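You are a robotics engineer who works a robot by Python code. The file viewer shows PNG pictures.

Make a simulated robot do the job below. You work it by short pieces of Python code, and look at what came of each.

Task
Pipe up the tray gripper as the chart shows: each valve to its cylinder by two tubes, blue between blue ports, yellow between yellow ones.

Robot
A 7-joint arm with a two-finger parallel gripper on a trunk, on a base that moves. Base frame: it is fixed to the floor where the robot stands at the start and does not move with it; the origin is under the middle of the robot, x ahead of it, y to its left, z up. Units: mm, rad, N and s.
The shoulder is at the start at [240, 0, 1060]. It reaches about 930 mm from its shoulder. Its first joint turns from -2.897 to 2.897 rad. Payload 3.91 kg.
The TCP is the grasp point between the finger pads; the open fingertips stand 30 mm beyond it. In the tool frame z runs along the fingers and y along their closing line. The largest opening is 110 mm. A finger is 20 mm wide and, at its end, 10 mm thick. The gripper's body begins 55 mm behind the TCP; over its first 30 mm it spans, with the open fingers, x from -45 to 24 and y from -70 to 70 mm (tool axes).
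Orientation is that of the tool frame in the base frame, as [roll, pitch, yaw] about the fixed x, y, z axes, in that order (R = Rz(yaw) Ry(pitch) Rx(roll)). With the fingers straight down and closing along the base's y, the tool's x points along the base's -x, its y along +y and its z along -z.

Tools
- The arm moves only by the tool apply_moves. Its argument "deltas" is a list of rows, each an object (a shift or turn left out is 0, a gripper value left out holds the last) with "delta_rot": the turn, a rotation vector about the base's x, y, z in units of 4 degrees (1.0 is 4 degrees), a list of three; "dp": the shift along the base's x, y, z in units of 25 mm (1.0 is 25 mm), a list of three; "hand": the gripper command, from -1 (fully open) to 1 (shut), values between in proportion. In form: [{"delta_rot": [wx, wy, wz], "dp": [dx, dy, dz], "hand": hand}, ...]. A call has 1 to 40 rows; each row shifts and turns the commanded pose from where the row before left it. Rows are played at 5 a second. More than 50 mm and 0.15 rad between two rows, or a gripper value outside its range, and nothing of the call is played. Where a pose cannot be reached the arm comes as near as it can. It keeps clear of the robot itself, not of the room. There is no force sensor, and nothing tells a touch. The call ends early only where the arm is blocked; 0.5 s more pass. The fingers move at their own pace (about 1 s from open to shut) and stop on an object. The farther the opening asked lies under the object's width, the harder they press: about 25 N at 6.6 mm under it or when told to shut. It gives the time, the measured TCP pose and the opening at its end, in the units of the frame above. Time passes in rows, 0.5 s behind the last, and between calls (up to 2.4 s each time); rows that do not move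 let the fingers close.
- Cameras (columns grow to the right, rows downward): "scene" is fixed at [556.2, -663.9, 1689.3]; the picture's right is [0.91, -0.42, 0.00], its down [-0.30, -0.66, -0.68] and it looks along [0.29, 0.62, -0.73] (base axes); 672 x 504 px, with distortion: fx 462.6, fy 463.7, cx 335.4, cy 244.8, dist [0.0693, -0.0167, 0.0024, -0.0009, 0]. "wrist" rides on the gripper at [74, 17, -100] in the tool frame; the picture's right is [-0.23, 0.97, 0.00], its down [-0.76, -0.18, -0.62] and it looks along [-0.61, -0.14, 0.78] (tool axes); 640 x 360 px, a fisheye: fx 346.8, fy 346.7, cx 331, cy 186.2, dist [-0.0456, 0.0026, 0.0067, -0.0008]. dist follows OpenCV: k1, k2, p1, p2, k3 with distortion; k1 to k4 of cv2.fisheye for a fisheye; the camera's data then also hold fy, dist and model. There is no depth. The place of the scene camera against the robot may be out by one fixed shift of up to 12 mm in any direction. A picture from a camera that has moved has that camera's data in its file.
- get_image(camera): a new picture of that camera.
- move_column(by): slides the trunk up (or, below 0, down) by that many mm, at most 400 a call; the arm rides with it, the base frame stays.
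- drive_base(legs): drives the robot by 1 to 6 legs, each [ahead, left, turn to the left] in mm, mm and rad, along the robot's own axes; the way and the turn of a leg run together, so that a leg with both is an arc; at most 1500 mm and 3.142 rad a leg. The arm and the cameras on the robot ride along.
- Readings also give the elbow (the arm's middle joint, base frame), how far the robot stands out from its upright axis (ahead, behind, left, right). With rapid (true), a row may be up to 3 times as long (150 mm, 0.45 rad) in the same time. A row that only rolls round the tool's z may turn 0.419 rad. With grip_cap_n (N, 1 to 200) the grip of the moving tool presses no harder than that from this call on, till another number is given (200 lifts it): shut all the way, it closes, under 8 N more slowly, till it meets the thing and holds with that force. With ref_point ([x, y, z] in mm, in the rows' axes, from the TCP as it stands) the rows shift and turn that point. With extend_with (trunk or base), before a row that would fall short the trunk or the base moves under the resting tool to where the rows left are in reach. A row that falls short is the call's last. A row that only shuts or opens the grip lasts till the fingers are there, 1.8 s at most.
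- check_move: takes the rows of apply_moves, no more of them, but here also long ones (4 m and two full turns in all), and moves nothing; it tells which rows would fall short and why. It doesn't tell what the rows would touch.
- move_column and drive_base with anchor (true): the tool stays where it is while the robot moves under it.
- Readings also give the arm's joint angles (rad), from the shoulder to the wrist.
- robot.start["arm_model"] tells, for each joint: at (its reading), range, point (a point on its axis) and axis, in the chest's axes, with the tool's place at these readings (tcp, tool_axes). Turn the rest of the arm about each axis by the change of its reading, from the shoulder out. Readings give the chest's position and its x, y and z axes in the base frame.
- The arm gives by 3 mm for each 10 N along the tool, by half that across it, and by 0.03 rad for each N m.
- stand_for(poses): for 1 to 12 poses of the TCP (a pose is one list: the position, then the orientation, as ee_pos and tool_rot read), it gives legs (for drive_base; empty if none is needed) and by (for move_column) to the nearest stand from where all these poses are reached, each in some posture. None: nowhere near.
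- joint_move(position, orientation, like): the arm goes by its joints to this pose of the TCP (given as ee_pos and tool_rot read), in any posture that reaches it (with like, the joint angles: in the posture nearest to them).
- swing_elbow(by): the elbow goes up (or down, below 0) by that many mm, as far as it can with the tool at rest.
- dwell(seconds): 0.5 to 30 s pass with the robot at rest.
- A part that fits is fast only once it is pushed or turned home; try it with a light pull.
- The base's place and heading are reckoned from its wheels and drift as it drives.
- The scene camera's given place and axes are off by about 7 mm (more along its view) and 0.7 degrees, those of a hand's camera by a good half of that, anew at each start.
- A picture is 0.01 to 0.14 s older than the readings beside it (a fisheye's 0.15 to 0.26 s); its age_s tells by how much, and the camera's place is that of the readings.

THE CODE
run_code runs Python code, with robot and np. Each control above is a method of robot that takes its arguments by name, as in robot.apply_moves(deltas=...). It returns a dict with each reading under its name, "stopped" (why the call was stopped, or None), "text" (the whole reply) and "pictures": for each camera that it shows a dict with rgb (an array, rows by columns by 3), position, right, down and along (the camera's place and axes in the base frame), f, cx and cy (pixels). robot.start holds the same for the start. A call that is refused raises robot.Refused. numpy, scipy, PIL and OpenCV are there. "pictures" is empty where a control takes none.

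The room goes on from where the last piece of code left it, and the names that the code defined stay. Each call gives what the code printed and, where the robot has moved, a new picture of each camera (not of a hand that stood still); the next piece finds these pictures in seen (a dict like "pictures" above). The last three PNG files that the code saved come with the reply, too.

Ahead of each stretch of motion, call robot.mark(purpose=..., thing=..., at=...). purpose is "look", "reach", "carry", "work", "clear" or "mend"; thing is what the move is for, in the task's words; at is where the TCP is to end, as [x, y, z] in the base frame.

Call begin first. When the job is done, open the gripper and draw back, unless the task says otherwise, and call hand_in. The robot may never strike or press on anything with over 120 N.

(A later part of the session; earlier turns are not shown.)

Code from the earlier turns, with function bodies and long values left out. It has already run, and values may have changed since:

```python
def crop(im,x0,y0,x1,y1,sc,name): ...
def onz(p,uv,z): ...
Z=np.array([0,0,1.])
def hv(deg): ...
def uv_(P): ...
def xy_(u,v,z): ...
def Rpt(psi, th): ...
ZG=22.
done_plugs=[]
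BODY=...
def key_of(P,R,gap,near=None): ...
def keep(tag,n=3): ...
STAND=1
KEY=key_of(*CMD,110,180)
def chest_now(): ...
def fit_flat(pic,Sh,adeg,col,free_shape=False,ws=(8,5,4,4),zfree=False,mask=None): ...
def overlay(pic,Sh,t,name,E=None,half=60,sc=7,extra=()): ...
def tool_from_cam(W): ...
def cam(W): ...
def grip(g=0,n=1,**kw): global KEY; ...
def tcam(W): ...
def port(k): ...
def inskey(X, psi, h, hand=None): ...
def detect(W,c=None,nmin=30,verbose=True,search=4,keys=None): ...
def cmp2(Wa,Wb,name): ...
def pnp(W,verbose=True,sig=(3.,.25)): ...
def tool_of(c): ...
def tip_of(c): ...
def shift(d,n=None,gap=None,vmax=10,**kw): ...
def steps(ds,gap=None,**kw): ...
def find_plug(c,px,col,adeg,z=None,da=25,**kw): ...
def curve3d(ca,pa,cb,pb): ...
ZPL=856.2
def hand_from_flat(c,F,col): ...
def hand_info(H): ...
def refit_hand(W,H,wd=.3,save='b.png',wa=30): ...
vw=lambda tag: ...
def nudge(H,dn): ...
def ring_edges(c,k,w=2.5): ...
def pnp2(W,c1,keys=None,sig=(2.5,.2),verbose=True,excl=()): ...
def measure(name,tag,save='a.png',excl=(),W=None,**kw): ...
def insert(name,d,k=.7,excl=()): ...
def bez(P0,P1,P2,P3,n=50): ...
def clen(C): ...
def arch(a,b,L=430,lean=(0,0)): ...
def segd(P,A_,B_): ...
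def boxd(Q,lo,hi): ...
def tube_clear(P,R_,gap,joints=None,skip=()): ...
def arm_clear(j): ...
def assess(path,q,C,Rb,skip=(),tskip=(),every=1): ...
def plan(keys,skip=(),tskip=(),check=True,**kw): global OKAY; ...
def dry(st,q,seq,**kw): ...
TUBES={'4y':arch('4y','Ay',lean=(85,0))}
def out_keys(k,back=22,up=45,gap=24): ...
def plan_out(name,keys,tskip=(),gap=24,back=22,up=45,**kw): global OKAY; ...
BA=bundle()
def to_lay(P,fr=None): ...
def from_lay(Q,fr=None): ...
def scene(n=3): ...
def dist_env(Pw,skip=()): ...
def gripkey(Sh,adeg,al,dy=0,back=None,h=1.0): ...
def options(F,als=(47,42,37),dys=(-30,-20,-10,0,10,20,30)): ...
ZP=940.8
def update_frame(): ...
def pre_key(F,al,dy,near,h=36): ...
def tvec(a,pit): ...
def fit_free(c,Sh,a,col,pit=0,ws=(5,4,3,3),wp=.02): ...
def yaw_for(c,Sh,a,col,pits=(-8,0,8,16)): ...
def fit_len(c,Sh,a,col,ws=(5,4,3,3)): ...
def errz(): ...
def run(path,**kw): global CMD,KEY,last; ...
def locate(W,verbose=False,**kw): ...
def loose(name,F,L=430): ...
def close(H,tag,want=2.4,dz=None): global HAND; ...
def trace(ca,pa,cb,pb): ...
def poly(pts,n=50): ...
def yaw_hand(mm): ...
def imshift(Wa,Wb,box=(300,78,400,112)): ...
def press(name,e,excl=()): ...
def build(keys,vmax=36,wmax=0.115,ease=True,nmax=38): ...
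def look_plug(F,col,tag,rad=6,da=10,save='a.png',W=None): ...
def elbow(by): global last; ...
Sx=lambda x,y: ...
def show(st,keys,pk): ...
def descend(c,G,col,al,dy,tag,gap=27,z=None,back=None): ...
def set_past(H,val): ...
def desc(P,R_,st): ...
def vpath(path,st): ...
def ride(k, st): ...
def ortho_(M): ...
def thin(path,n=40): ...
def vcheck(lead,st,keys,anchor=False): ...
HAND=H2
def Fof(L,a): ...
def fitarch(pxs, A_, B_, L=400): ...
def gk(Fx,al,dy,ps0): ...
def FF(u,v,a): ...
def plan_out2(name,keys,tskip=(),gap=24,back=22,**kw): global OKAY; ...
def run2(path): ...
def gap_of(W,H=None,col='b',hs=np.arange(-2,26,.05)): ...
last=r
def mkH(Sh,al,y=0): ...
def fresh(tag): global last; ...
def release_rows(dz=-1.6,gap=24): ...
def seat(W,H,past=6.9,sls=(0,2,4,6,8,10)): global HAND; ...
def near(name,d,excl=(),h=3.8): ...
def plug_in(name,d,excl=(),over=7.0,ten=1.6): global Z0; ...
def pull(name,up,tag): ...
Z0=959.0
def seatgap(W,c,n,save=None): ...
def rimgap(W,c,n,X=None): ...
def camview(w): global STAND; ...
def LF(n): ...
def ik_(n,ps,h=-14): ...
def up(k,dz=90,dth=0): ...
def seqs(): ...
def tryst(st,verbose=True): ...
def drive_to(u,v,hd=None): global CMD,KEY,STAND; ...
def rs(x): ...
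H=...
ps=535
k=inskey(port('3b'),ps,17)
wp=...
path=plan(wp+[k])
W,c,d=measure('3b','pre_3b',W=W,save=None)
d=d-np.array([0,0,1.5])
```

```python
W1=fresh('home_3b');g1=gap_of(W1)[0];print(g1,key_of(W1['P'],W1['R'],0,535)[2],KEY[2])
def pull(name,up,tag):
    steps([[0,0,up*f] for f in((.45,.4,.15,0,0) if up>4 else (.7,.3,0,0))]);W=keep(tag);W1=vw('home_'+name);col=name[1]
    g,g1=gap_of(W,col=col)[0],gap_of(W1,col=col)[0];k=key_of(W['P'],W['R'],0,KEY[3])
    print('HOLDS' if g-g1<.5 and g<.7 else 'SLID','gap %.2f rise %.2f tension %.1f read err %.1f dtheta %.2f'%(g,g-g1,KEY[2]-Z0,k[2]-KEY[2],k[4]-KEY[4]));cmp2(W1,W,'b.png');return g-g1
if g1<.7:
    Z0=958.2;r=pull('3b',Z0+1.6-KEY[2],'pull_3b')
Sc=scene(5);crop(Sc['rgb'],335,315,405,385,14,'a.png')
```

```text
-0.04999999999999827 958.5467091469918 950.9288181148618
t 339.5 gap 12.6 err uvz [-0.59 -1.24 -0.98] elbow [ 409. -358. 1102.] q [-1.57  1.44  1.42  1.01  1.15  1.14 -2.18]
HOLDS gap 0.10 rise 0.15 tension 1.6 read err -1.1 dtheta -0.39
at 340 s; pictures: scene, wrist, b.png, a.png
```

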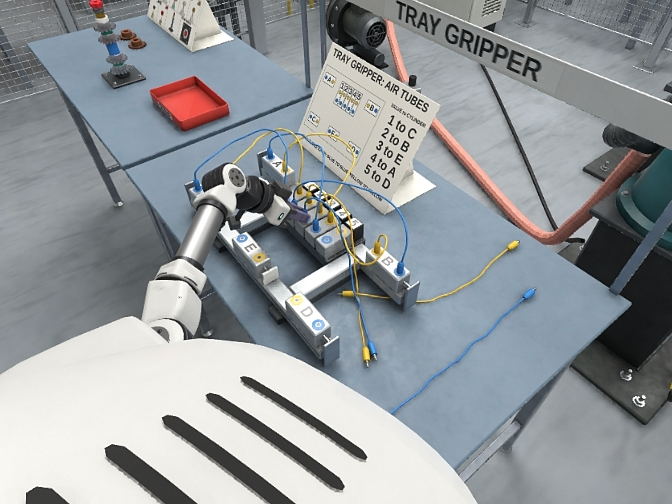

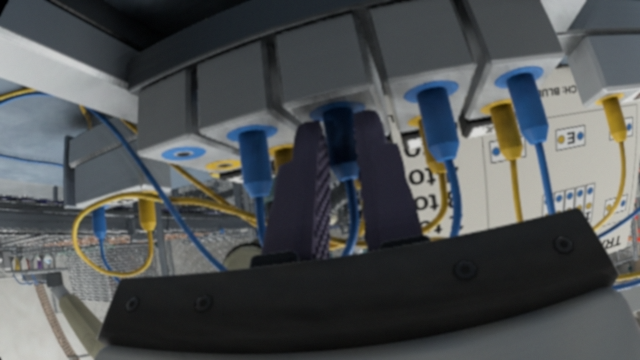

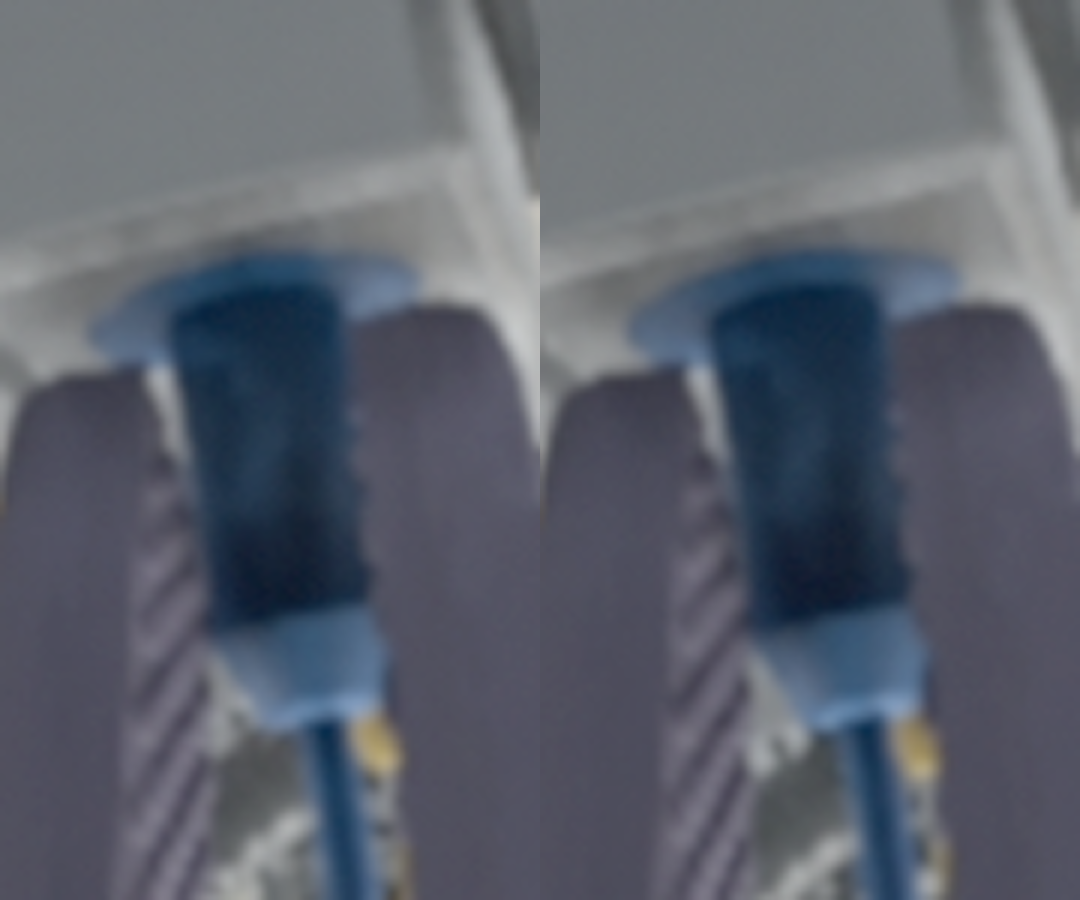

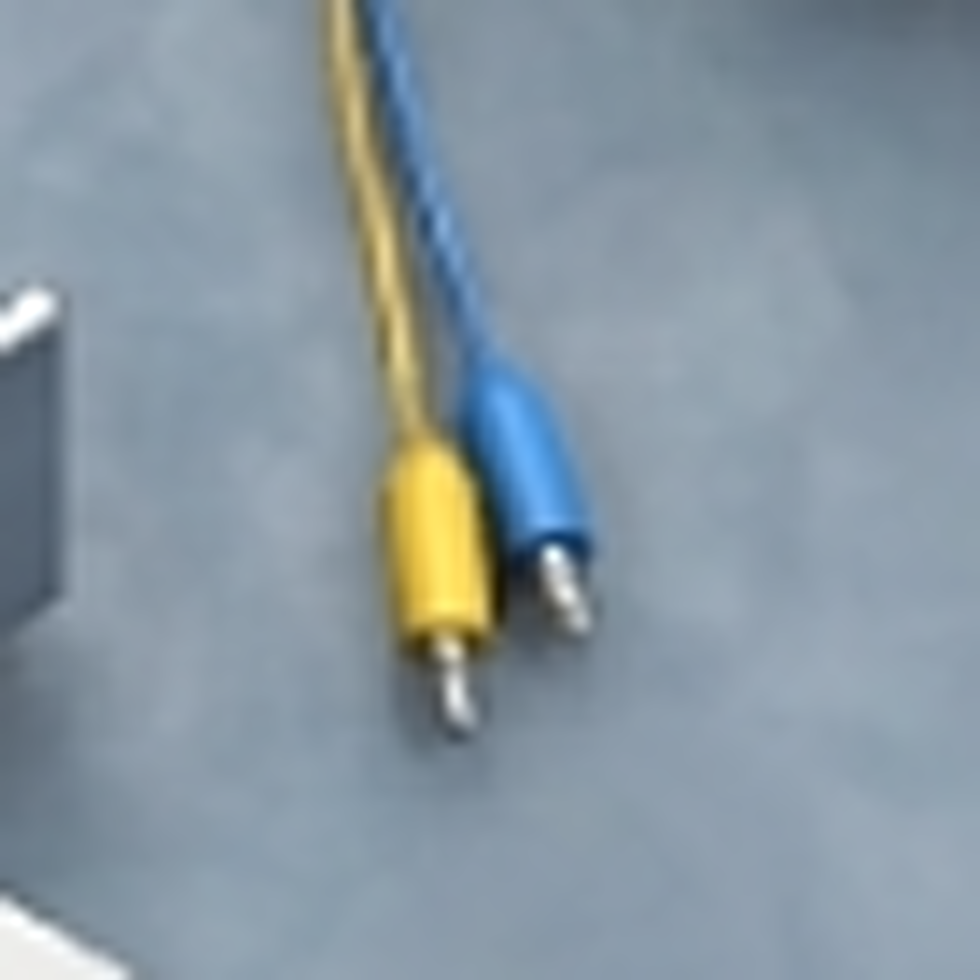

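```python
done_plugs.append('3b');update_frame();Sc=scene(7)
F=find_plug(Sc,(372.3,347.5),'b',247);FY=find_plug(Sc,(366.3,353.5),'y',236)
a=hv(F['a']);print('yellow rel: ahead',(FY['Sh']-F['Sh'])@a,'lateral',(FY['Sh']-F['Sh'])@np.cross(Z,a))
ScP=dict(Sc);cw=cam(vw('pull_3b'));crop(Sc['rgb'],290,175,400,375,5,'a.png')
ps=[(290+x/5,175+y/5) for x,y in []]
TUBES['3b']=poly([(812,-97,971),(815,-115,1010),(808,-160,1015),(800,-205,975),(795,-250,925),(785,-300,880),(770,-350,860),(757,-385,856)])
options(F,als=(48,45),dys=(-10,0,10,20,30))
```

```text
frame [-5.63 11.6   0.86] 3
plug shoulder [ 747.23 -428.67  856.2 ] a 250.5 rms 0.23 27
plug shoulder [ 726.71 -430.89  856.2 ] a 235.7 rms 0.23 27
yellow rel: ahead 8.931567627929754 lateral -18.598429333432694
48 -10:body/B -12 T-30 | 0:body/B -2 T-15 | 10:body/D 3 T-5 | 20:body/D -5 T2 | 30:body/D -19 T4
45 -10:body/B -7 T-23 | 0:body/B -0 T-9 | 10:body/D 2 T1 | 20:body/D -5 T3 | 30:body/D -19 T5
at 340 s; pictures: a.png
```

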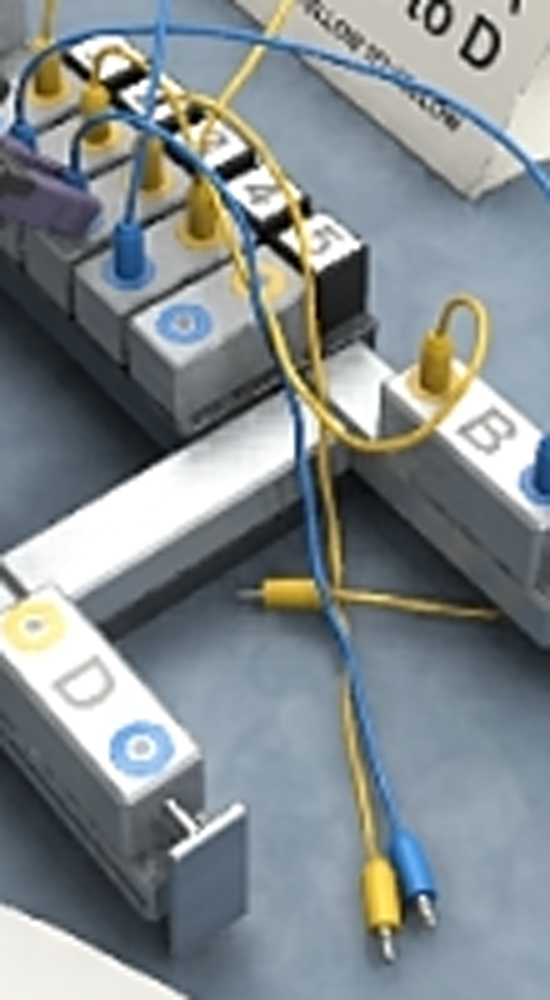

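```python
print({n:(np.round(p.min(0)).tolist(),np.round(p.max(0)).tolist()) for n,p in BODY.items()})
print('B2a');options(F,als=(52,45,38,30),dys=(0,4,7,10,14))
print('Y3a');options(FY,als=(52,45,38,30),dys=(0,5,10,15,20,25))
for du,dv,a_ in ((15,-30,255),(20,-50,260),(25,-70,260)):
    print(du,dv);options(FF(747+du,-429+dv,a_),als=(45,),dys=(-5,0,5,10,15,20))
```

```text
{'body': ([-25.0, -72.0, -128.0], [25.0, 72.0, -55.0]), 'conn': ([-45.0, -40.0, -115.0], [-25.0, 40.0, -55.0]), 'flange': ([-47.0, -47.0, -170.0], [47.0, 47.0, -125.0]), 'cam': ([45.0, -6.0, -165.0], [115.0, 45.0, -86.0]), 'wrist': ([-67.0, -68.0, -273.0], [68.0, 68.0, -137.0])}
B2a
52 0:body/B -6 T-23 | 4:body/B 0 T-21 | 7:body/B 6 T-22 | 10:body/D 4 T-20 | 14:body/D -0 T-15
45 0:body/B -0 T-9 | 4:body/B 6 T-3 | 7:body/D 5 T-0 | 10:body/D 2 T1 | 14:body/D -1 T1
38 0:body/B 6 T-2 | 4:body/D 5 T-1 | 7:body/D 3 T-0 | 10:body/D 1 T0 | 14:body/D -2 T2
30 0:body/D 5 T-2 | 4:body/D 2 T-1 | 7:body/D 1 T-0 | 10:body/D -0 T0 | 14:body/D -2 T2
Y3a
52 0:body/B -9 T-33 | 5:body/B -5 T-26 | 10:body/B 2 T-22 | 15:body/D -3 T-16 | 20:body/D -9 T-15 | 25:body/D -13 T-9
45 0:body/B -0 T-18 | 5:body/B 4 T-9 | 10:body/D -0 T-2 | 15:body/D -5 T5 | 20:body/D -9 T12 | 25:body/D -13 T13
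38 0:body/D 6 T-4 | 5:body/D 1 T4 | 10:body/D -3 T9 | 15:body/D -6 T11 | 20:body/D -9 T12 | 25:body/D -12 T13
30 0:body/D 0 T7 | 5:body/D -1 T8 | 10:body/D -4 T9 | 15:body/D -7 T10 | 20:body/D -10 T12 | 25:body/D -12 T13
15 -30
45 -5:body/B -10 T-18 | 0:body/B -5 T-8 | 5:body/B 1 T2 | 10:body/B 10 T10 | 15:body/D 8 T19 | 20:body/D -0 T18
20 -50
45 -5:body/B -7 T-15 | 0:body/B -1 T-4 | 5:body/B 7 T7 | 10:body/D 12 T18 | 15:body/D 3 | 20:body/D -5
25 -70
45 -5:body/B -1 T-17 | 0:body/B -6 T-7 | 5:body/B 2 T4 | 10:body/B 12 T15 | 15:body/D 8 | 20:body/D -1
at 340 s; pictures: none, as the robot has not moved
```

```python
GP=(40,4);k=pre_key(F,*GP,255,h=46);print(np.round(k,1))
wp=[[762,-95,1035,530,36,28],[735,-200,1100,460,10,30],[735,-370,1070,330,-22,30],[752,-408,975,262,-38,30],k[:5]+[28]]
path=plan_out2('3b',wp,gap=21)
robot.mark(purpose='reach',thing='free end of the blue tube from valve 3',at=[float(x) for x in F['Sh']])
if OKAY:
    run2(path);W=fresh('pre_B2a');W,c,G=look_plug(F,'b','pre_B2a',rad=7,W=W);W,c,GY=look_plug(FY,'y','pre_B2a',rad=7,W=W,save=None)
    a=hv(G['a']);print('yellow rel: ahead',(GY['Sh']-G['Sh'])@a,'lateral',(GY['Sh']-G['Sh'])@np.cross(Z,a))
    locate(W);print({n:(uv_(onz(c,p,ZP))-uv_(port(n))).round(1) for n,p in W['obs'].items()})
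```

```text
[ 753.7 -410.2  909.3  254.5  -40.    32. ]
40 rows; hand {'body': (19.7, 'B', 39), 'fing': (15.1, 'p2b', 0)} | tubes (8.1, 'By', 'body', 39) | arm (86.2, 'pBy', 39) | ik err 0.0 margin (0.15, 6, 37) q [-1.47  1.42  1.57  1.5   1.07  1.83  1.9 ] elbow [ 442. -357. 1092.]
check: every row is in reach
t 340.6 gap 20.6 err uvz [ 0.67 -1.13 -0.38] elbow [ 409. -358. 1102.] q [-1.57  1.44  1.42  1.01  1.15  1.13 -2.17]
t 349.2 gap 28.7 err uvz [ 1.   -0.8  -0.61] elbow [ 443. -354. 1097.] q [-1.47  1.43  1.6   1.5   1.05  1.81  1.92]
plug shoulder [ 740.75 -431.09  856.05] a 246.6 rms 0.10 z by length 854.8 by size 856.7 91
hand key [ 753.12 -411.21  908.67  254.58  -40.15   28.  ] cmd [ 753.66 -410.16  909.26  254.52  -40.     28.  ]
plug shoulder [ 720.22 -432.21  857.54] a 233.5 rms 0.13 z by length 854.8 by size 859.0 51
hand key [ 753.12 -411.21  908.67  254.58  -40.15   28.  ] cmd [ 753.66 -410.16  909.26  254.52  -40.     28.  ]
yellow rel: ahead 9.180837378485535 lateral -18.390614761207388
{'Db': array([-3.9,  1.9,  0. ])}
at 350 s; pictures: scene, wrist, a.png
```

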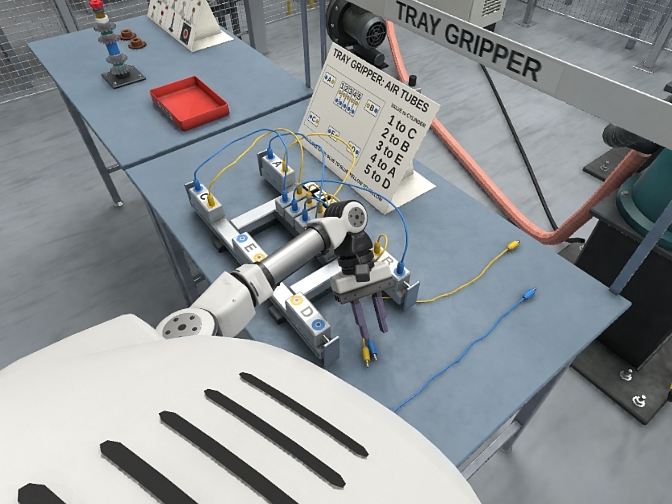

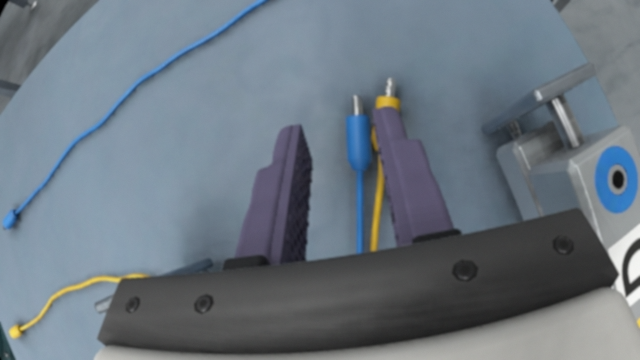

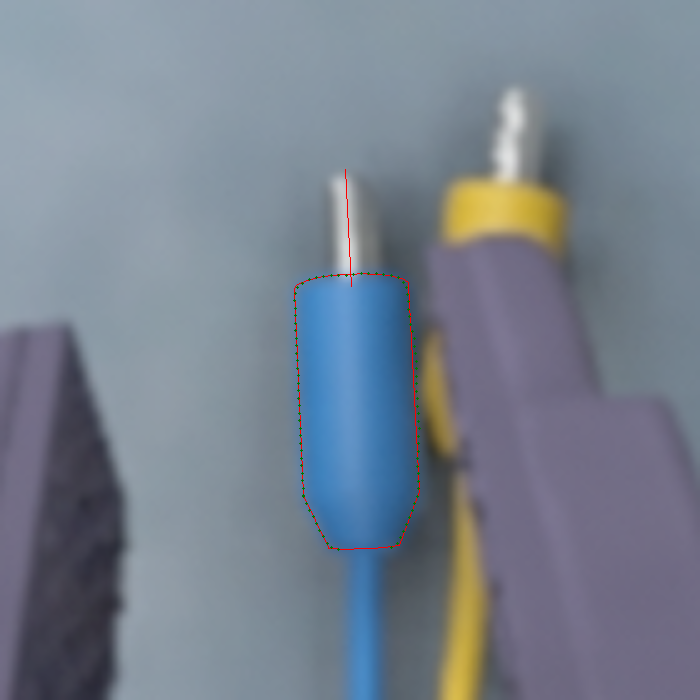

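```python
BA['fr'][STAND][:2]+=[-3.9,1.9]
options(G,als=(40,),dys=(4,6,8,10))
ps=254.0;dy=ps-(G['a']-13.3);Shh=np.r_[G['Sh'][:2],ZPL]
k=gripkey(Shh,G['a'],40,dy,back=24.0,h=5.0);e=np.array(key_of(*tool_of(c),0,KEY[3])[:3])-KEY[:3];k=k-.4*e;print(k)
robot.mark(purpose='mend',thing='draw the blue tube end away from the yellow one it landed against',at=[float(x) for x in xy_(*k)])
path=plan([[k[0]+.5,k[1]+1.5,k[2]+16,ps,-40,21],[*k,ps,-40,21]],vmax=14)
if OKAY:
    run(path+[path[-1]]);W,c,G=look_plug(G,'b','low_B2a',rad=3);H=hand_from_flat(c,G,'b');hand_info(H)
```

```text
40 4:body/B 6 T1 | 6:body/D 6 T2 | 8:body/D 4 T2 | 10:body/D 3 T3
[ 749.79 -411.06  867.49]
5 rows; hand {'body': (7.5, 'D', 4), 'conn': (31.6, 'B', 4), 'fing': (5.2, 'table', 4)} | tubes (0.1, '3y', 'fing', 4) | arm (53.7, 'pBy', 4) | ik err 0.0 margin (0.22, 6, 0) q [-1.47  1.43  1.7   1.49  1.06  1.72  1.99] elbow [ 443. -356. 1096.]
check: every row is in reach
t 351.3 gap 20.7 err uvz [0.16 2.04 1.05] elbow [ 444. -358. 1084.] q [-1.47  1.4   1.67  1.48  1.09  1.76  1.98]
plug shoulder [ 740.71 -430.7   854.71] a 247.3 rms 0.13 z by length 855.2 by size 854.4 92
hand key [ 748.87 -409.51  867.51  254.1   -40.27   21.  ] cmd [ 749.79 -411.06  867.49  254.    -40.     21.  ]
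Sh [ 9.08  0.   46.46] alpha 40.27 | far corner: 25.2 behind, -0.2 past axis | near corner 9.9 behind
at 351 s; pictures: scene, wrist, a.png
```

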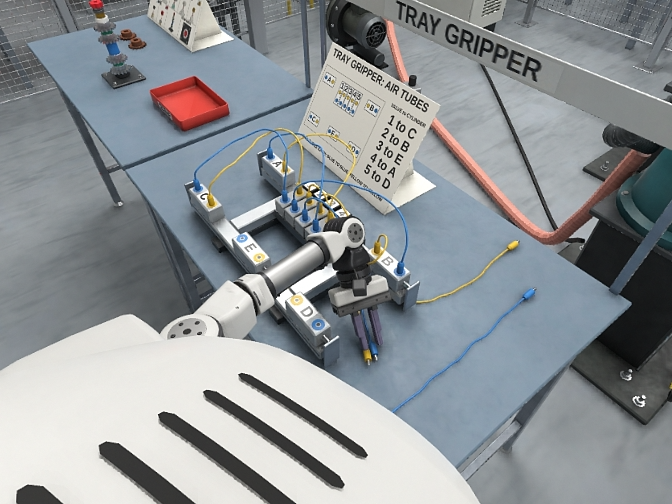

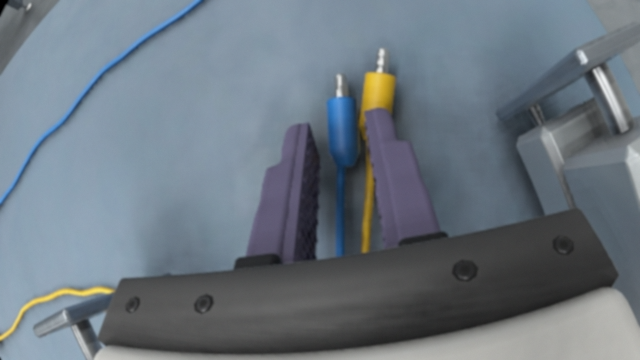

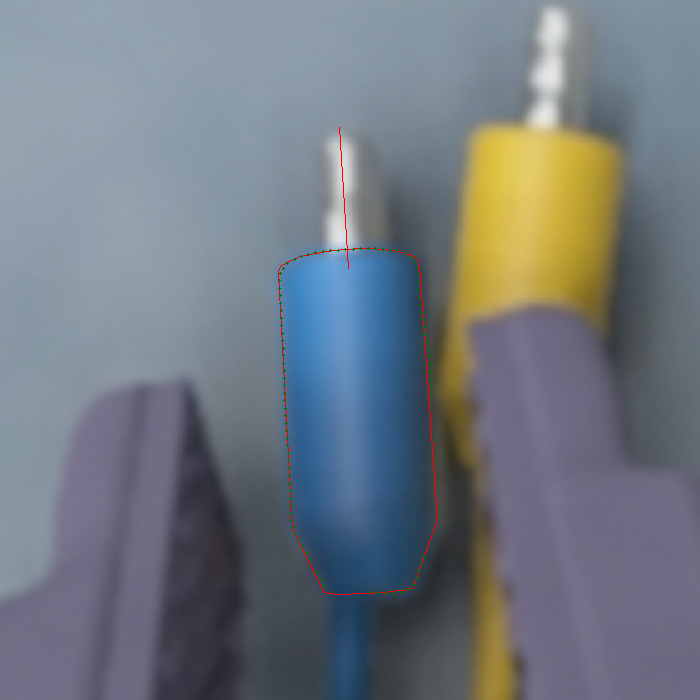

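```python
d_=hv(KEY[3])*2.2;steps([[d_[0],d_[1],-.7,21],[0,0,0,0]]);W=keep('pinch_B2a');crop(W['rgb'],280,30,440,230,4.5,'a.png')
```

```text
t 352.0 gap 0.0 err uvz [1.36 1.03 1.05] elbow [ 442. -362. 1086.] q [-1.47  1.4   1.67  1.48  1.09  1.75  1.97]
at 352 s; pictures: scene, wrist, a.png
```

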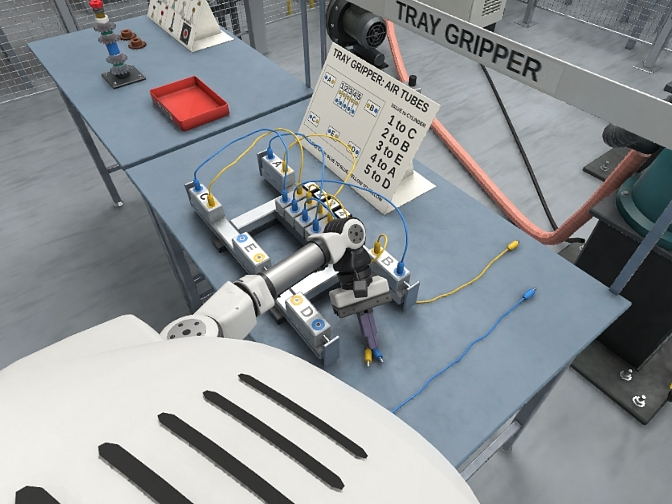

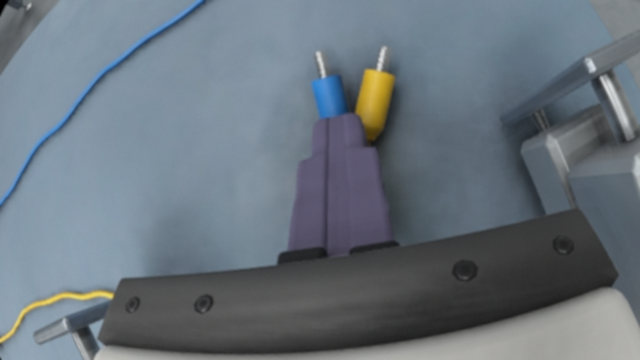

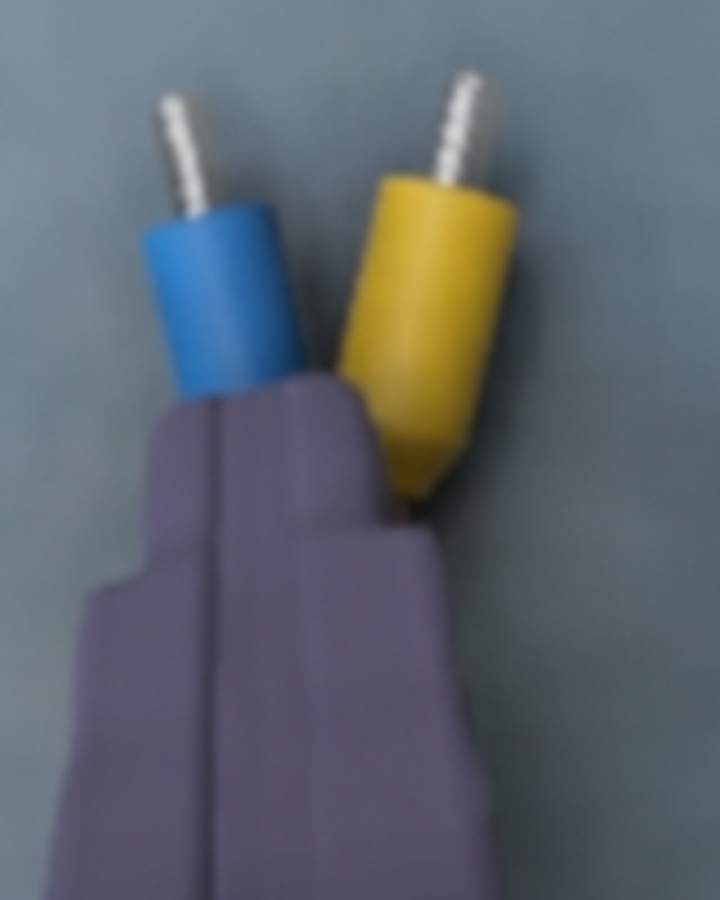

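```python
W=fresh('pinch_B2a');c=cam(W)
def pinfit(c,tip,l,r_):
    T=onz(c,tip,ZPL);S=(onz(c,l,ZPL)+onz(c,r_,ZPL))/2;a=np.degrees(np.arctan2(*(T-S)[1::-1]));print(uv_(S),uv_(T),np.linalg.norm(T-S),a-13.3);return dict(Sh=S,a=a)
f=lambda x,y:(280+(x+.5)/4.5-.5,30+(y+.5)/4.5-.5)
G=pinfit(c,f(180,90),f(143,235),f(274,212));GY=pinfit(c,f(478,72),f(381,182),f(519,210))
G2=fit_flat(c,G['Sh'],G['a'],'b',ws=(3,2));print(uv_(G2['Sh']),G2['a']-13.3,G2['rms']);GY2=fit_flat(c,GY['Sh'],GY['a'],'y',ws=(3,2));print(uv_(GY2['Sh']),GY2['a']-13.3,GY2['rms'])
overlay(c,G2['Sh'],hv(G2['a']),'a.png',G2['E'],half=70,sc=5);print(np.round(key_of(*tool_of(c),0,254),1),np.round(KEY,1))
```

```text
[ 741.68 -445.85  856.2 ] [ 737.58 -461.25  856.2 ] 15.942444118397114 -104.89021354250606
[ 718.4  -436.86  856.2 ] [ 709.   -448.03  856.2 ] 14.599404056473418 -130.05964781078208
[ 742.22 -445.31  856.2 ] -103.24201617643452 0.13132800635625586
[ 718.85 -436.33  856.2 ] -129.94871667681016 0.3183031876325231
[ 748.5 -412.5  867.6  254.   -40.5    0. ] [ 749.2 -413.2  866.8  254.   -40.     0. ]
at 353 s; pictures: scene, wrist, a.png
```

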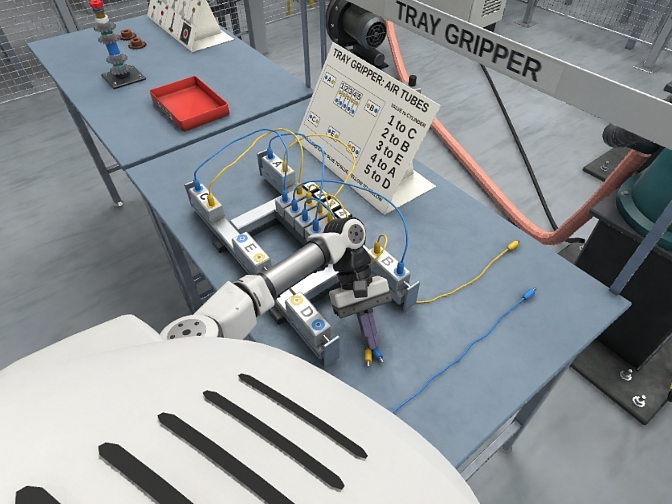

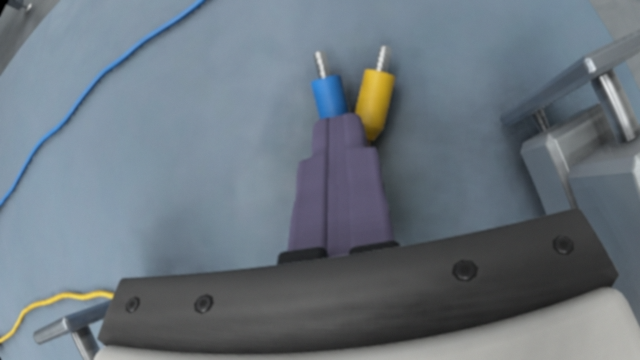

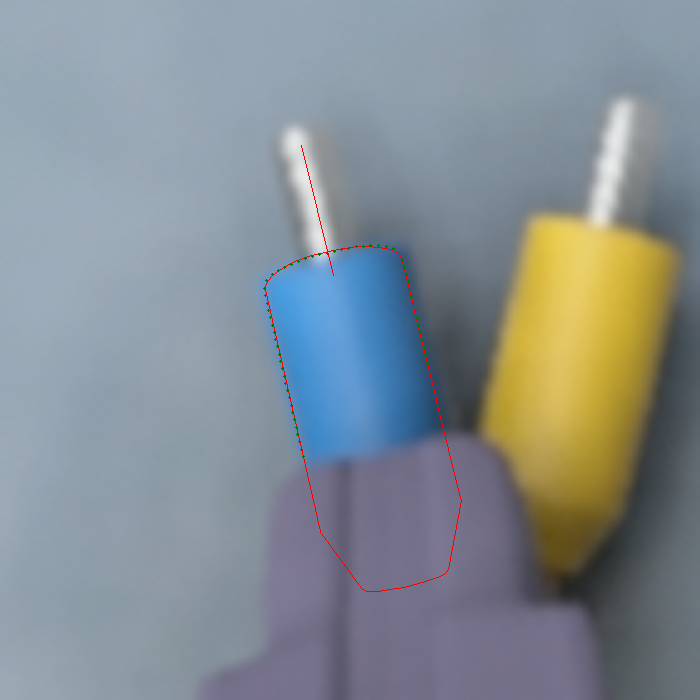

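```python
G=dict(Sh=xy_(742.3,-442.5,ZPL),a=255.5+13.3)
k=gripkey(G['Sh'],G['a'],40,0,back=-9.5,h=1.2);print(k)
robot.mark(purpose='mend',thing='draw the blue tube end away from the yellow one by its pin',at=[float(x) for x in xy_(*k)])
path=plan([[KEY[0],KEY[1]-3,KEY[2]+13,254.3,-40,12],[k[0]+1,k[1]+4,k[2]+19,255.5,-40,16]],vmax=16)
if OKAY:
    run(path+[path[-1]]*2);W=keep('over_pin');c=cam(W);crop(W['rgb'],270,60,420,240,5,'a.png')
```

```text
[ 739.29 -454.14  863.46]
5 rows; hand {'body': (1.6, 'D', 4), 'conn': (33.2, 'B', 0), 'fing': (11.1, 'table', 0)} | tubes (6.0, '3y', 'fing', 0) | arm (58.2, 'pBy', 0) | ik err 0.0 margin (0.26, 6, 0) q [-1.53  1.45  1.7   1.66  1.03  1.66  1.87] elbow [ 421. -356. 1103.]
check: every row is in reach
t 355.0 gap 16.1 err uvz [-0.58  0.98  0.79] elbow [ 421. -359. 1088.] q [-1.53  1.41  1.66  1.66  1.07  1.7   1.85]
at 355 s; pictures: scene, wrist, a.png
```

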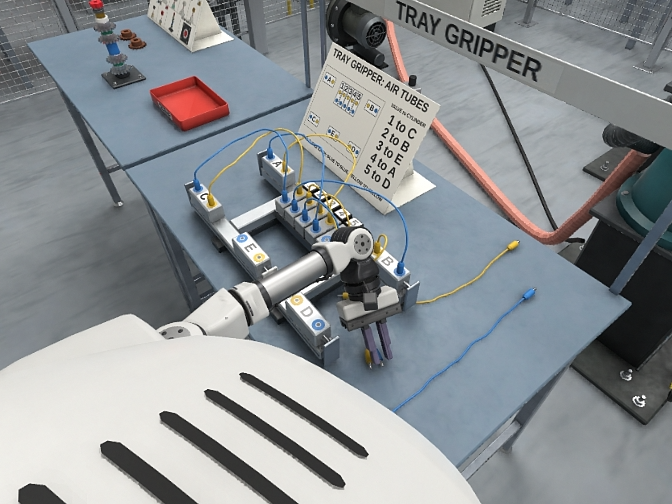

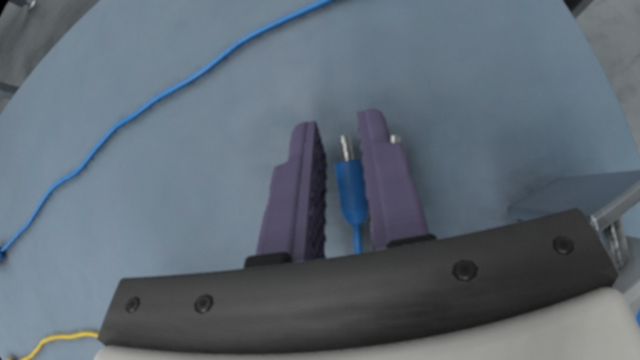

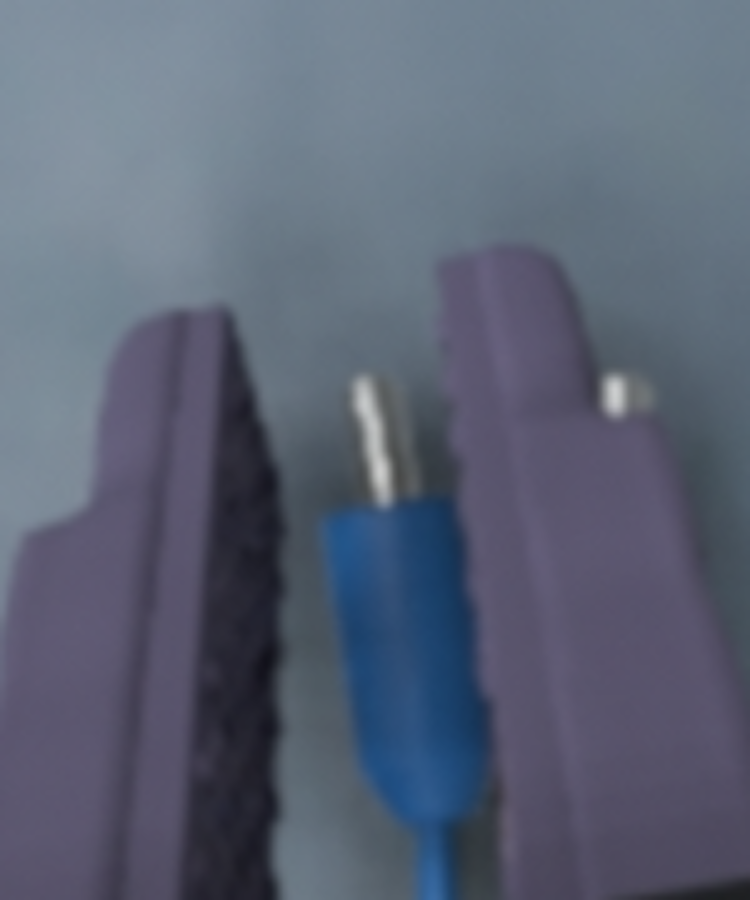

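```python
f=lambda x,y:(270+(x+.5)/5-.5,60+(y+.5)/5-.5)
Ga=pinfit(c,f(378,372),f(322,520),f(456,500));G2=fit_flat(c,Ga['Sh'],Ga['a'],'b',ws=(3,2));print(uv_(G2['Sh']),G2['a']-13.3,G2['rms'],'yellow tip',uv_(onz(c,f(628,372),ZPL)))
print(np.round(key_of(*tool_of(c),0,254),1),np.round(KEY,1))
def bay(k):
    R_=Rpt(k[3],k[4]);P=xy_(*k[:3])-ZG*R_[:,2];pts=np.vstack([BODY[n] for n in ('body','conn','flange')])@R_.T+P;d=dist_env(pts);return round(d['D'],1),round(d['B'],1)
Tp=onz(c,f(378,372),ZPL);print(uv_(Tp))
for ps in (255.5,252,249,246,243):
    k=gripkey(G2['Sh'],G2['a'],40,ps-(G2['a']-13.3),back=-9.5,h=1.2);print(ps,k.round(1),bay([*k,ps,-40]))
for ps in (250,255,260,265):
    k=gripkey(xy_(764,-490,ZPL),ps+13.3,40,0,back=-9.5);k2=gripkey(xy_(764,-490,ZPL),ps+13.3,40,0);print(ps,bay([*k,ps,-40]),bay([*k2,ps,-40]))
```

```text
[ 740.64 -447.55  856.2 ] [ 735.86 -460.2   856.2 ] 13.522582406009677 -110.69479327076661
[ 740.75 -447.59  856.2 ] -107.92437445897485 0.05432577635299651 yellow tip [ 714.01 -449.74  856.2 ]
[ 738.4 -451.6  881.5  255.3  -40.1    0. ] [ 740.3 -450.1  882.5  255.5  -40.    16. ]
[ 735.86 -460.2   856.2 ]
255.5 [ 737.2 -459.1  863.5] (np.float64(-2.1), np.float64(22.6))
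252 [ 737.1 -459.   863.5] (np.float64(-0.4), np.float64(18.2))
249 [ 736.9 -459.   863.5] (np.float64(2.0), np.float64(14.7))
246 [ 736.8 -458.9  863.5] (np.float64(3.6), np.float64(11.6))
243 [ 736.7 -458.9  863.5] (np.float64(4.5), np.float64(10.5))
250 (np.float64(36.6), np.float64(16.2)) (np.float64(36.6), np.float64(5.0))
255 (np.float64(31.1), np.float64(21.6)) (np.float64(31.1), np.float64(2.7))
260 (np.float64(24.8), np.float64(17.3)) (np.float64(24.8), np.float64(0.5))
265 (np.float64(17.7), np.float64(15.8)) (np.float64(17.7), np.float64(9.3))
at 355 s; pictures: none, as the robot has not moved
```

```python
ps=247;k=gripkey(G2['Sh'],G2['a'],40,ps-(G2['a']-13.3),back=-9.5,h=1.2)+[1.5,0,0]
for pp in (252,255,258):
    kk=gripkey(xy_(752,-476,ZPL),pp+13.3,40,0,back=-9.5);k2=gripkey(xy_(752,-476,ZPL),pp+13.3,40,0);print(pp,bay([*kk,pp,-40]),bay([*k2,pp,-40]))
path=plan([[k[0]+.5,k[1]+1,k[2]+13,ps,-40,16],[*k,ps,-40,16]],vmax=12)
run(path);r=grip(0);W=keep('pin_held');crop(W['rgb'],270,60,420,240,5,'a.png')
```

```text
252 (np.float64(18.8), np.float64(16.9)) (np.float64(18.8), np.float64(-0.3))
255 (np.float64(15.9), np.float64(15.1)) (np.float64(15.9), np.float64(4.2))
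258 (np.float64(12.7), np.float64(16.0)) (np.float64(12.7), np.float64(8.5))
5 rows; hand {'body': (2.8, 'D', 0), 'conn': (31.4, 'B', 3), 'fing': (1.2, 'table', 4)} | tubes (6.2, 'By', 'wrist', 4) | arm (50.2, 'pBb', 4) | ik err 0.0 margin (0.29, 6, 2) q [-1.48  1.44  1.73  1.64  1.07  1.7   1.97] elbow [ 440. -356. 1097.]
check: every row is in reach
t 356.4 gap 16.1 err uvz [ 0.56  0.22 -0.61] elbow [ 440. -358. 1083.] q [-1.48  1.39  1.69  1.64  1.12  1.74  1.95]
t 357.2 stopped None gap 4.5 q [-1.478, 1.393, 1.691, 1.641, 1.115, 1.742, 1.946] elbow [ 438.49 -356.74 1081.2 ] chest z 1149.7
at 358 s; pictures: scene, wrist, a.png
```

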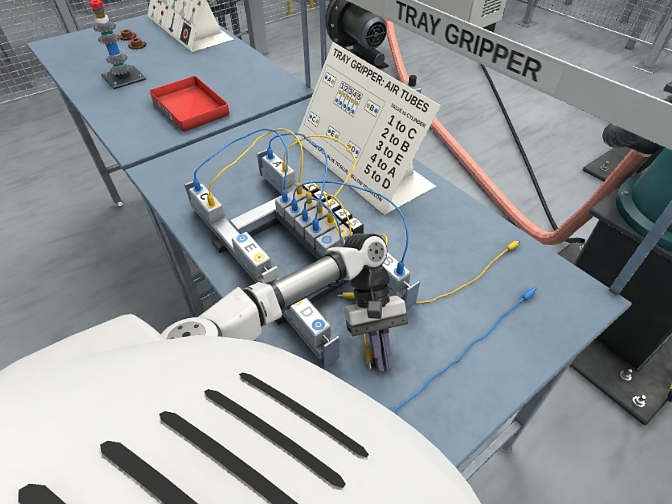

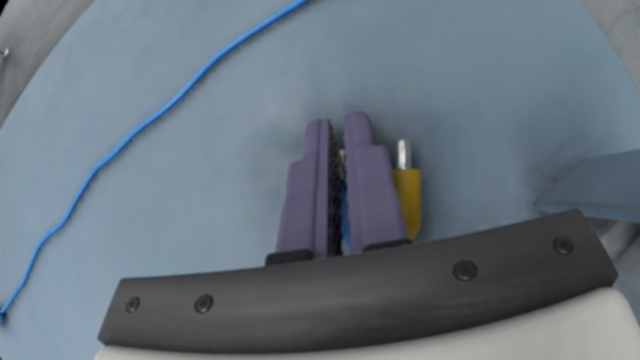

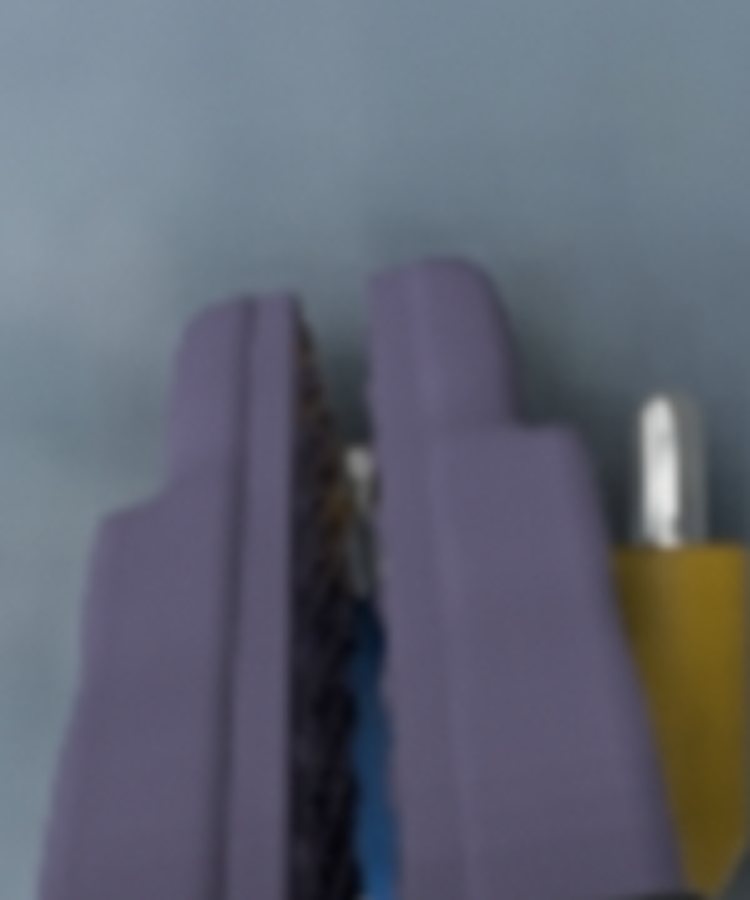

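```python
ps=258;S1=xy_(750,-476,ZPL);kk=gripkey(S1,ps+13.3,40,0,back=-9.5,h=1.2);k2=gripkey(S1,ps+13.3,40,0,h=1.0)
p1=build([KEY,[(KEY[0]+kk[0])/2+1,(KEY[1]+kk[1])/2,kk[2]+3,252,-40,0],[*kk,ps,-40,0]],vmax=12)
p2=build([[*kk,ps,-40,27],[*(kk+k2)/2+[0,0,2],ps,-40,27],[*k2,ps,-40,27]],vmax=14)
path=p1+[(*p1[-1][:2],27,np.r_[p1[-1][3][:5],27])]+p2
assess(path,np.array(last['joint angles']),*chest_now())
run(path+[path[-1]]);W,c,G=look_plug(dict(Sh=S1,a=ps+13.3),'b','low2_B2a',rad=7);H=hand_from_flat(c,G,'b');hand_info(H)
```

```text
10 rows; hand {'body': (6.2, 'D', 0), 'conn': (31.8, 'B', 0), 'fing': (1.0, 'table', 9)} | tubes (8.3, 'By', 'wrist', 0) | arm (51.4, 'pBb', 0) | ik err 0.0 margin (0.29, 6, 0) q [-1.51  1.43  1.73  1.66  1.05  1.6   1.83] elbow [ 429. -357. 1094.]
t 360.4 gap 27.0 err uvz [0.24 0.21 0.79] elbow [ 429. -358. 1077.] q [-1.52  1.38  1.68  1.66  1.1   1.65  1.8 ]
plug shoulder [ 751.03 -472.2   858.28] a 257.2 rms 0.11 z by length 859.7 by size 857.5 119
hand key [ 753.44 -462.61  864.64  257.95  -39.87   27.  ] cmd [ 753.24 -460.74  863.26  258.    -40.     27.  ]
Sh [ 3.5   0.   33.22] alpha 39.87 | far corner: 12.4 behind, 6.2 past axis | near corner -2.9 behind
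at 360 s; pictures: scene, wrist, a.png
```

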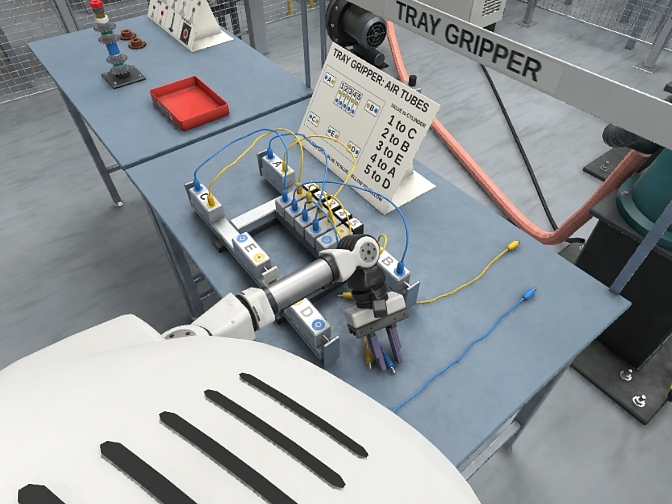

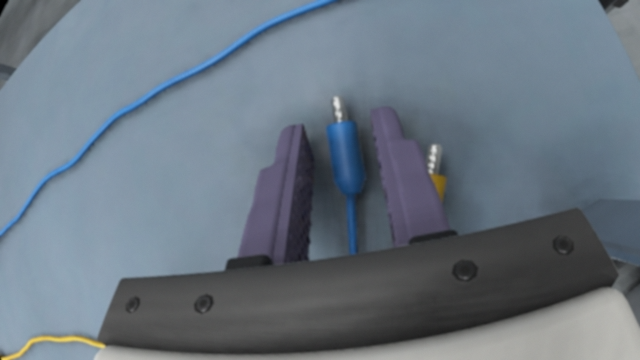

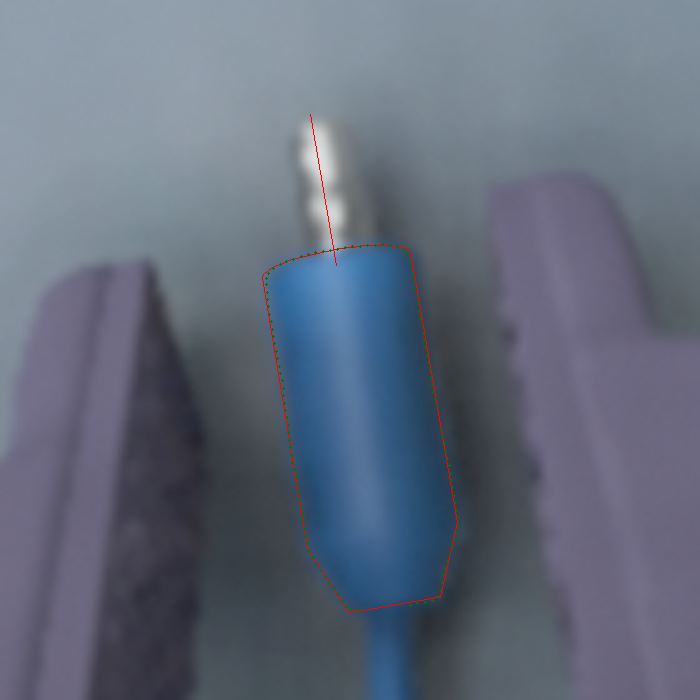

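```python
robot.mark(purpose='reach',thing='free end of the blue tube from valve 3',at=[float(x) for x in G['Sh']])
b=5.0;d_=-hv(KEY[3])*b;steps([[d_[0]*.7,d_[1]*.7,0,27],[d_[0]*.3,d_[1]*.3,0,27]]);grip(0);W=keep('held_B2a');H['Sh']=H['Sh']+b*H['t']
seat(W,H,sls=(0,1.5));Sh,t=refit_hand(W,HAND,save=None,wa=.05)
```

```text
t 361.2 gap 27.0 err uvz [ 0.85 -0.75  0.59] elbow [ 428. -359. 1077.] q [-1.51  1.38  1.67  1.64  1.1   1.66  1.81]
t 362.0 stopped None gap 12.3 q [-1.51, 1.375, 1.674, 1.639, 1.098, 1.658, 1.812] elbow [ 427.61 -359.31 1076.9 ] chest z 1149.7
slide 0.78 lateral -0.19 toward camera 0.08 yaw 0.5 tilt -0.0 rms 0.12 n 110
slide -0.68 lateral -0.20 toward camera -0.03 yaw 0.5 tilt -0.0 rms 0.14 n 112
slide -0.01 lateral 0.00 toward camera 0.03 yaw 0.0 tilt -0.0 rms 0.13 n 110
Sh [ 8.28  0.01 36.28] alpha 39.87 | far corner: 18.1 behind, 6.9 past axis | near corner 2.7 behind
[0.77 0.01 0.64]
slide 0.00 lateral 0.01 toward camera -0.03 yaw -0.0 tilt -0.3 rms 0.14 n 111
at 362 s; pictures: scene, wrist, b.png
```

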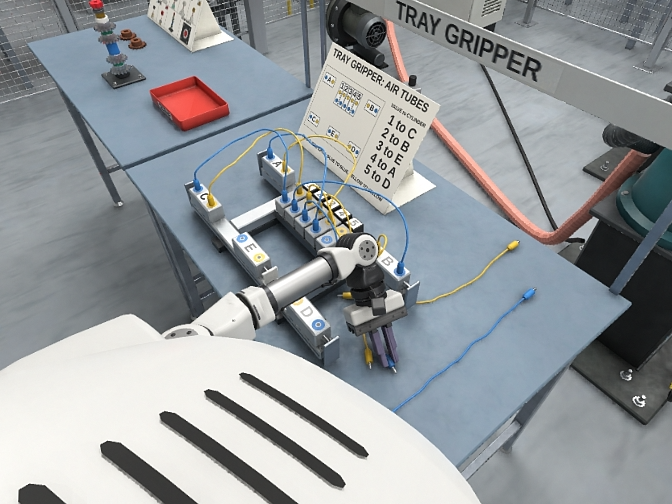

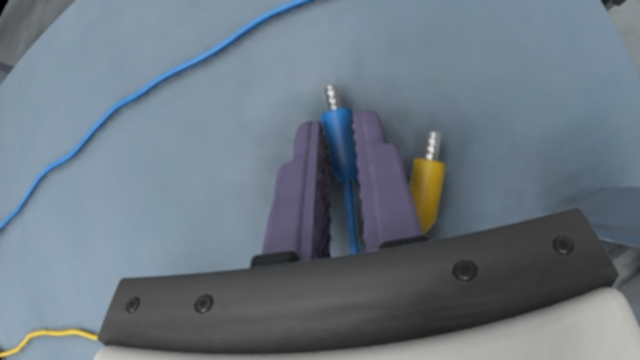

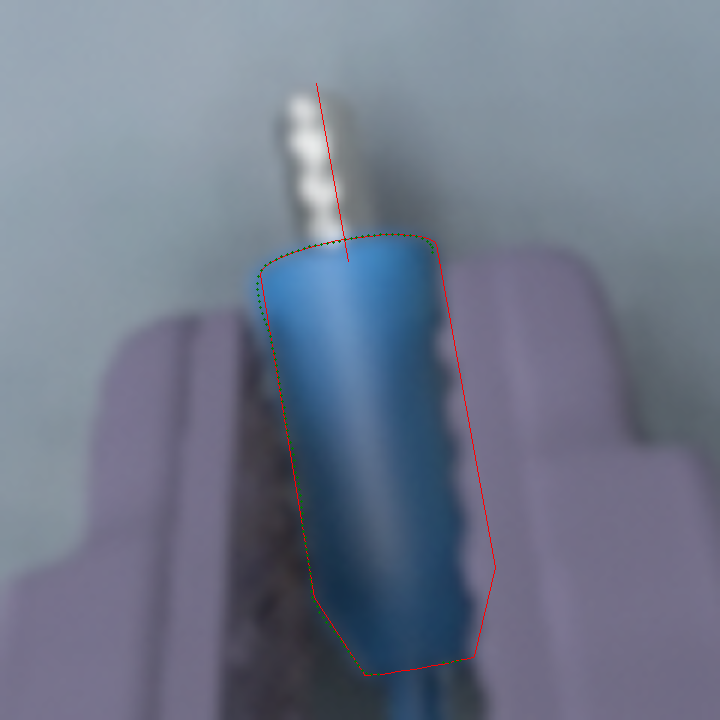

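```python
def near(name,d,excl=(),h=3.8):
    dz=d[2]-h;steps([[-d[0]*.7,-d[1]*.7,-dz*.55],[-d[0]*.3,-d[1]*.3,-dz*.45],[0,0,0],[0,0,0]]);return measure(name,'near_'+name,excl=excl,save=None)
def plug_in(name,d,excl=(),over=6.5,ten=1.6):
    global Z0
    W,c,d=near(name,d,excl)
    if np.hypot(*d[:2])>3: print('far off');return None
    Z0=KEY[2]-(d[2]+14);col=name[1]
    robot.mark(purpose='work',thing='push tube end home in port '+name,at=[float(x) for x in port(name)+[0,0,30]])
    tot=d[2]+7.5;h1=min(max(d[2]-1,.5),2.5)
    steps([[-d[0]*.7,-d[1]*.7,-h1]]+[[0,0,-(tot-h1)*f] for f in(.42,.38,.2)]);W=keep('in_'+name);g=gap_of(W,col=col)[0];print('gap in',g,errz())
    if g>12.6 or errz()>5.2: print('NOT ENTERED?');measure(name,'',W=W);return None
    rest=KEY[2]-(Z0-over)
    steps([[0,0,-rest*f] for f in(.38,.36,.26,0)]);W1=keep('home_'+name);g1=gap_of(W1,col=col)[0];zr=key_of(W1['P'],W1['R'],0,KEY[3])[2]
    print('home gap %.2f  neutral by picture %.1f by reading %.1f'%(g1,Z0,zr))
    if g1>1.0: print('NOT HOME?');cmp2(W1,W1,'b.png');return None
    Z0=.6*Z0+.4*zr;return pull(name,Z0+ten-KEY[2],'pull_'+name)
k=inskey(port('Eb'),235,17)
robot.mark(purpose='carry',thing='blue tube from valve 3 to cylinder E blue port',at=[float(x) for x in xy_(*k[:3])])
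path=plan([[754,-445,935,258,-39,0],[735,-375,1050,254,-5,0],[675,-210,1105,243,36,0],[652,-72,1050,235,50,0],k],tskip=('3b',))
if OKAY:
    run(path+[path[-1]]);W,c,d=measure('Eb','pre_Eb');Sc=scene();crop(Sc['rgb'],180,120,440,380,4,'b.png')
```

```text
22 rows; hand {'body': (10.9, 'D', 0), 'fing': (17.0, 'table', 0)} | tubes (23.8, 'By', 'wrist', 0) | arm (70.3, 'D', 0) | ik err 0.0 margin (0.29, 6, 3) q [-2.03  1.51  1.56  1.74  2.13  0.84  2.46] elbow [ 249. -404. 1129.]
check: every row is in reach
t 367.1 gap 12.3 err uvz [ 1.84  0.52 -0.21] elbow [ 251. -405. 1116.] q [-2.02  1.49  1.53  1.74  2.14  0.87  2.48]
pnp2 {'Eb': 64, 'Ey': 64, '5b': 64, '5y': 58} shift [-3.53 -2.63 -0.6 ] rot [ 0.12  0.73 -0.31] bias [0.05 0.28] med 0.08 sd [0.12 0.13 0.09]
tip - port [-3.53 -0.27 16.41] (away from camera -2.25, sideways 2.74) axis deg [-0.18  0.06]
at 367 s; pictures: scene, wrist, a.png, b.png
```

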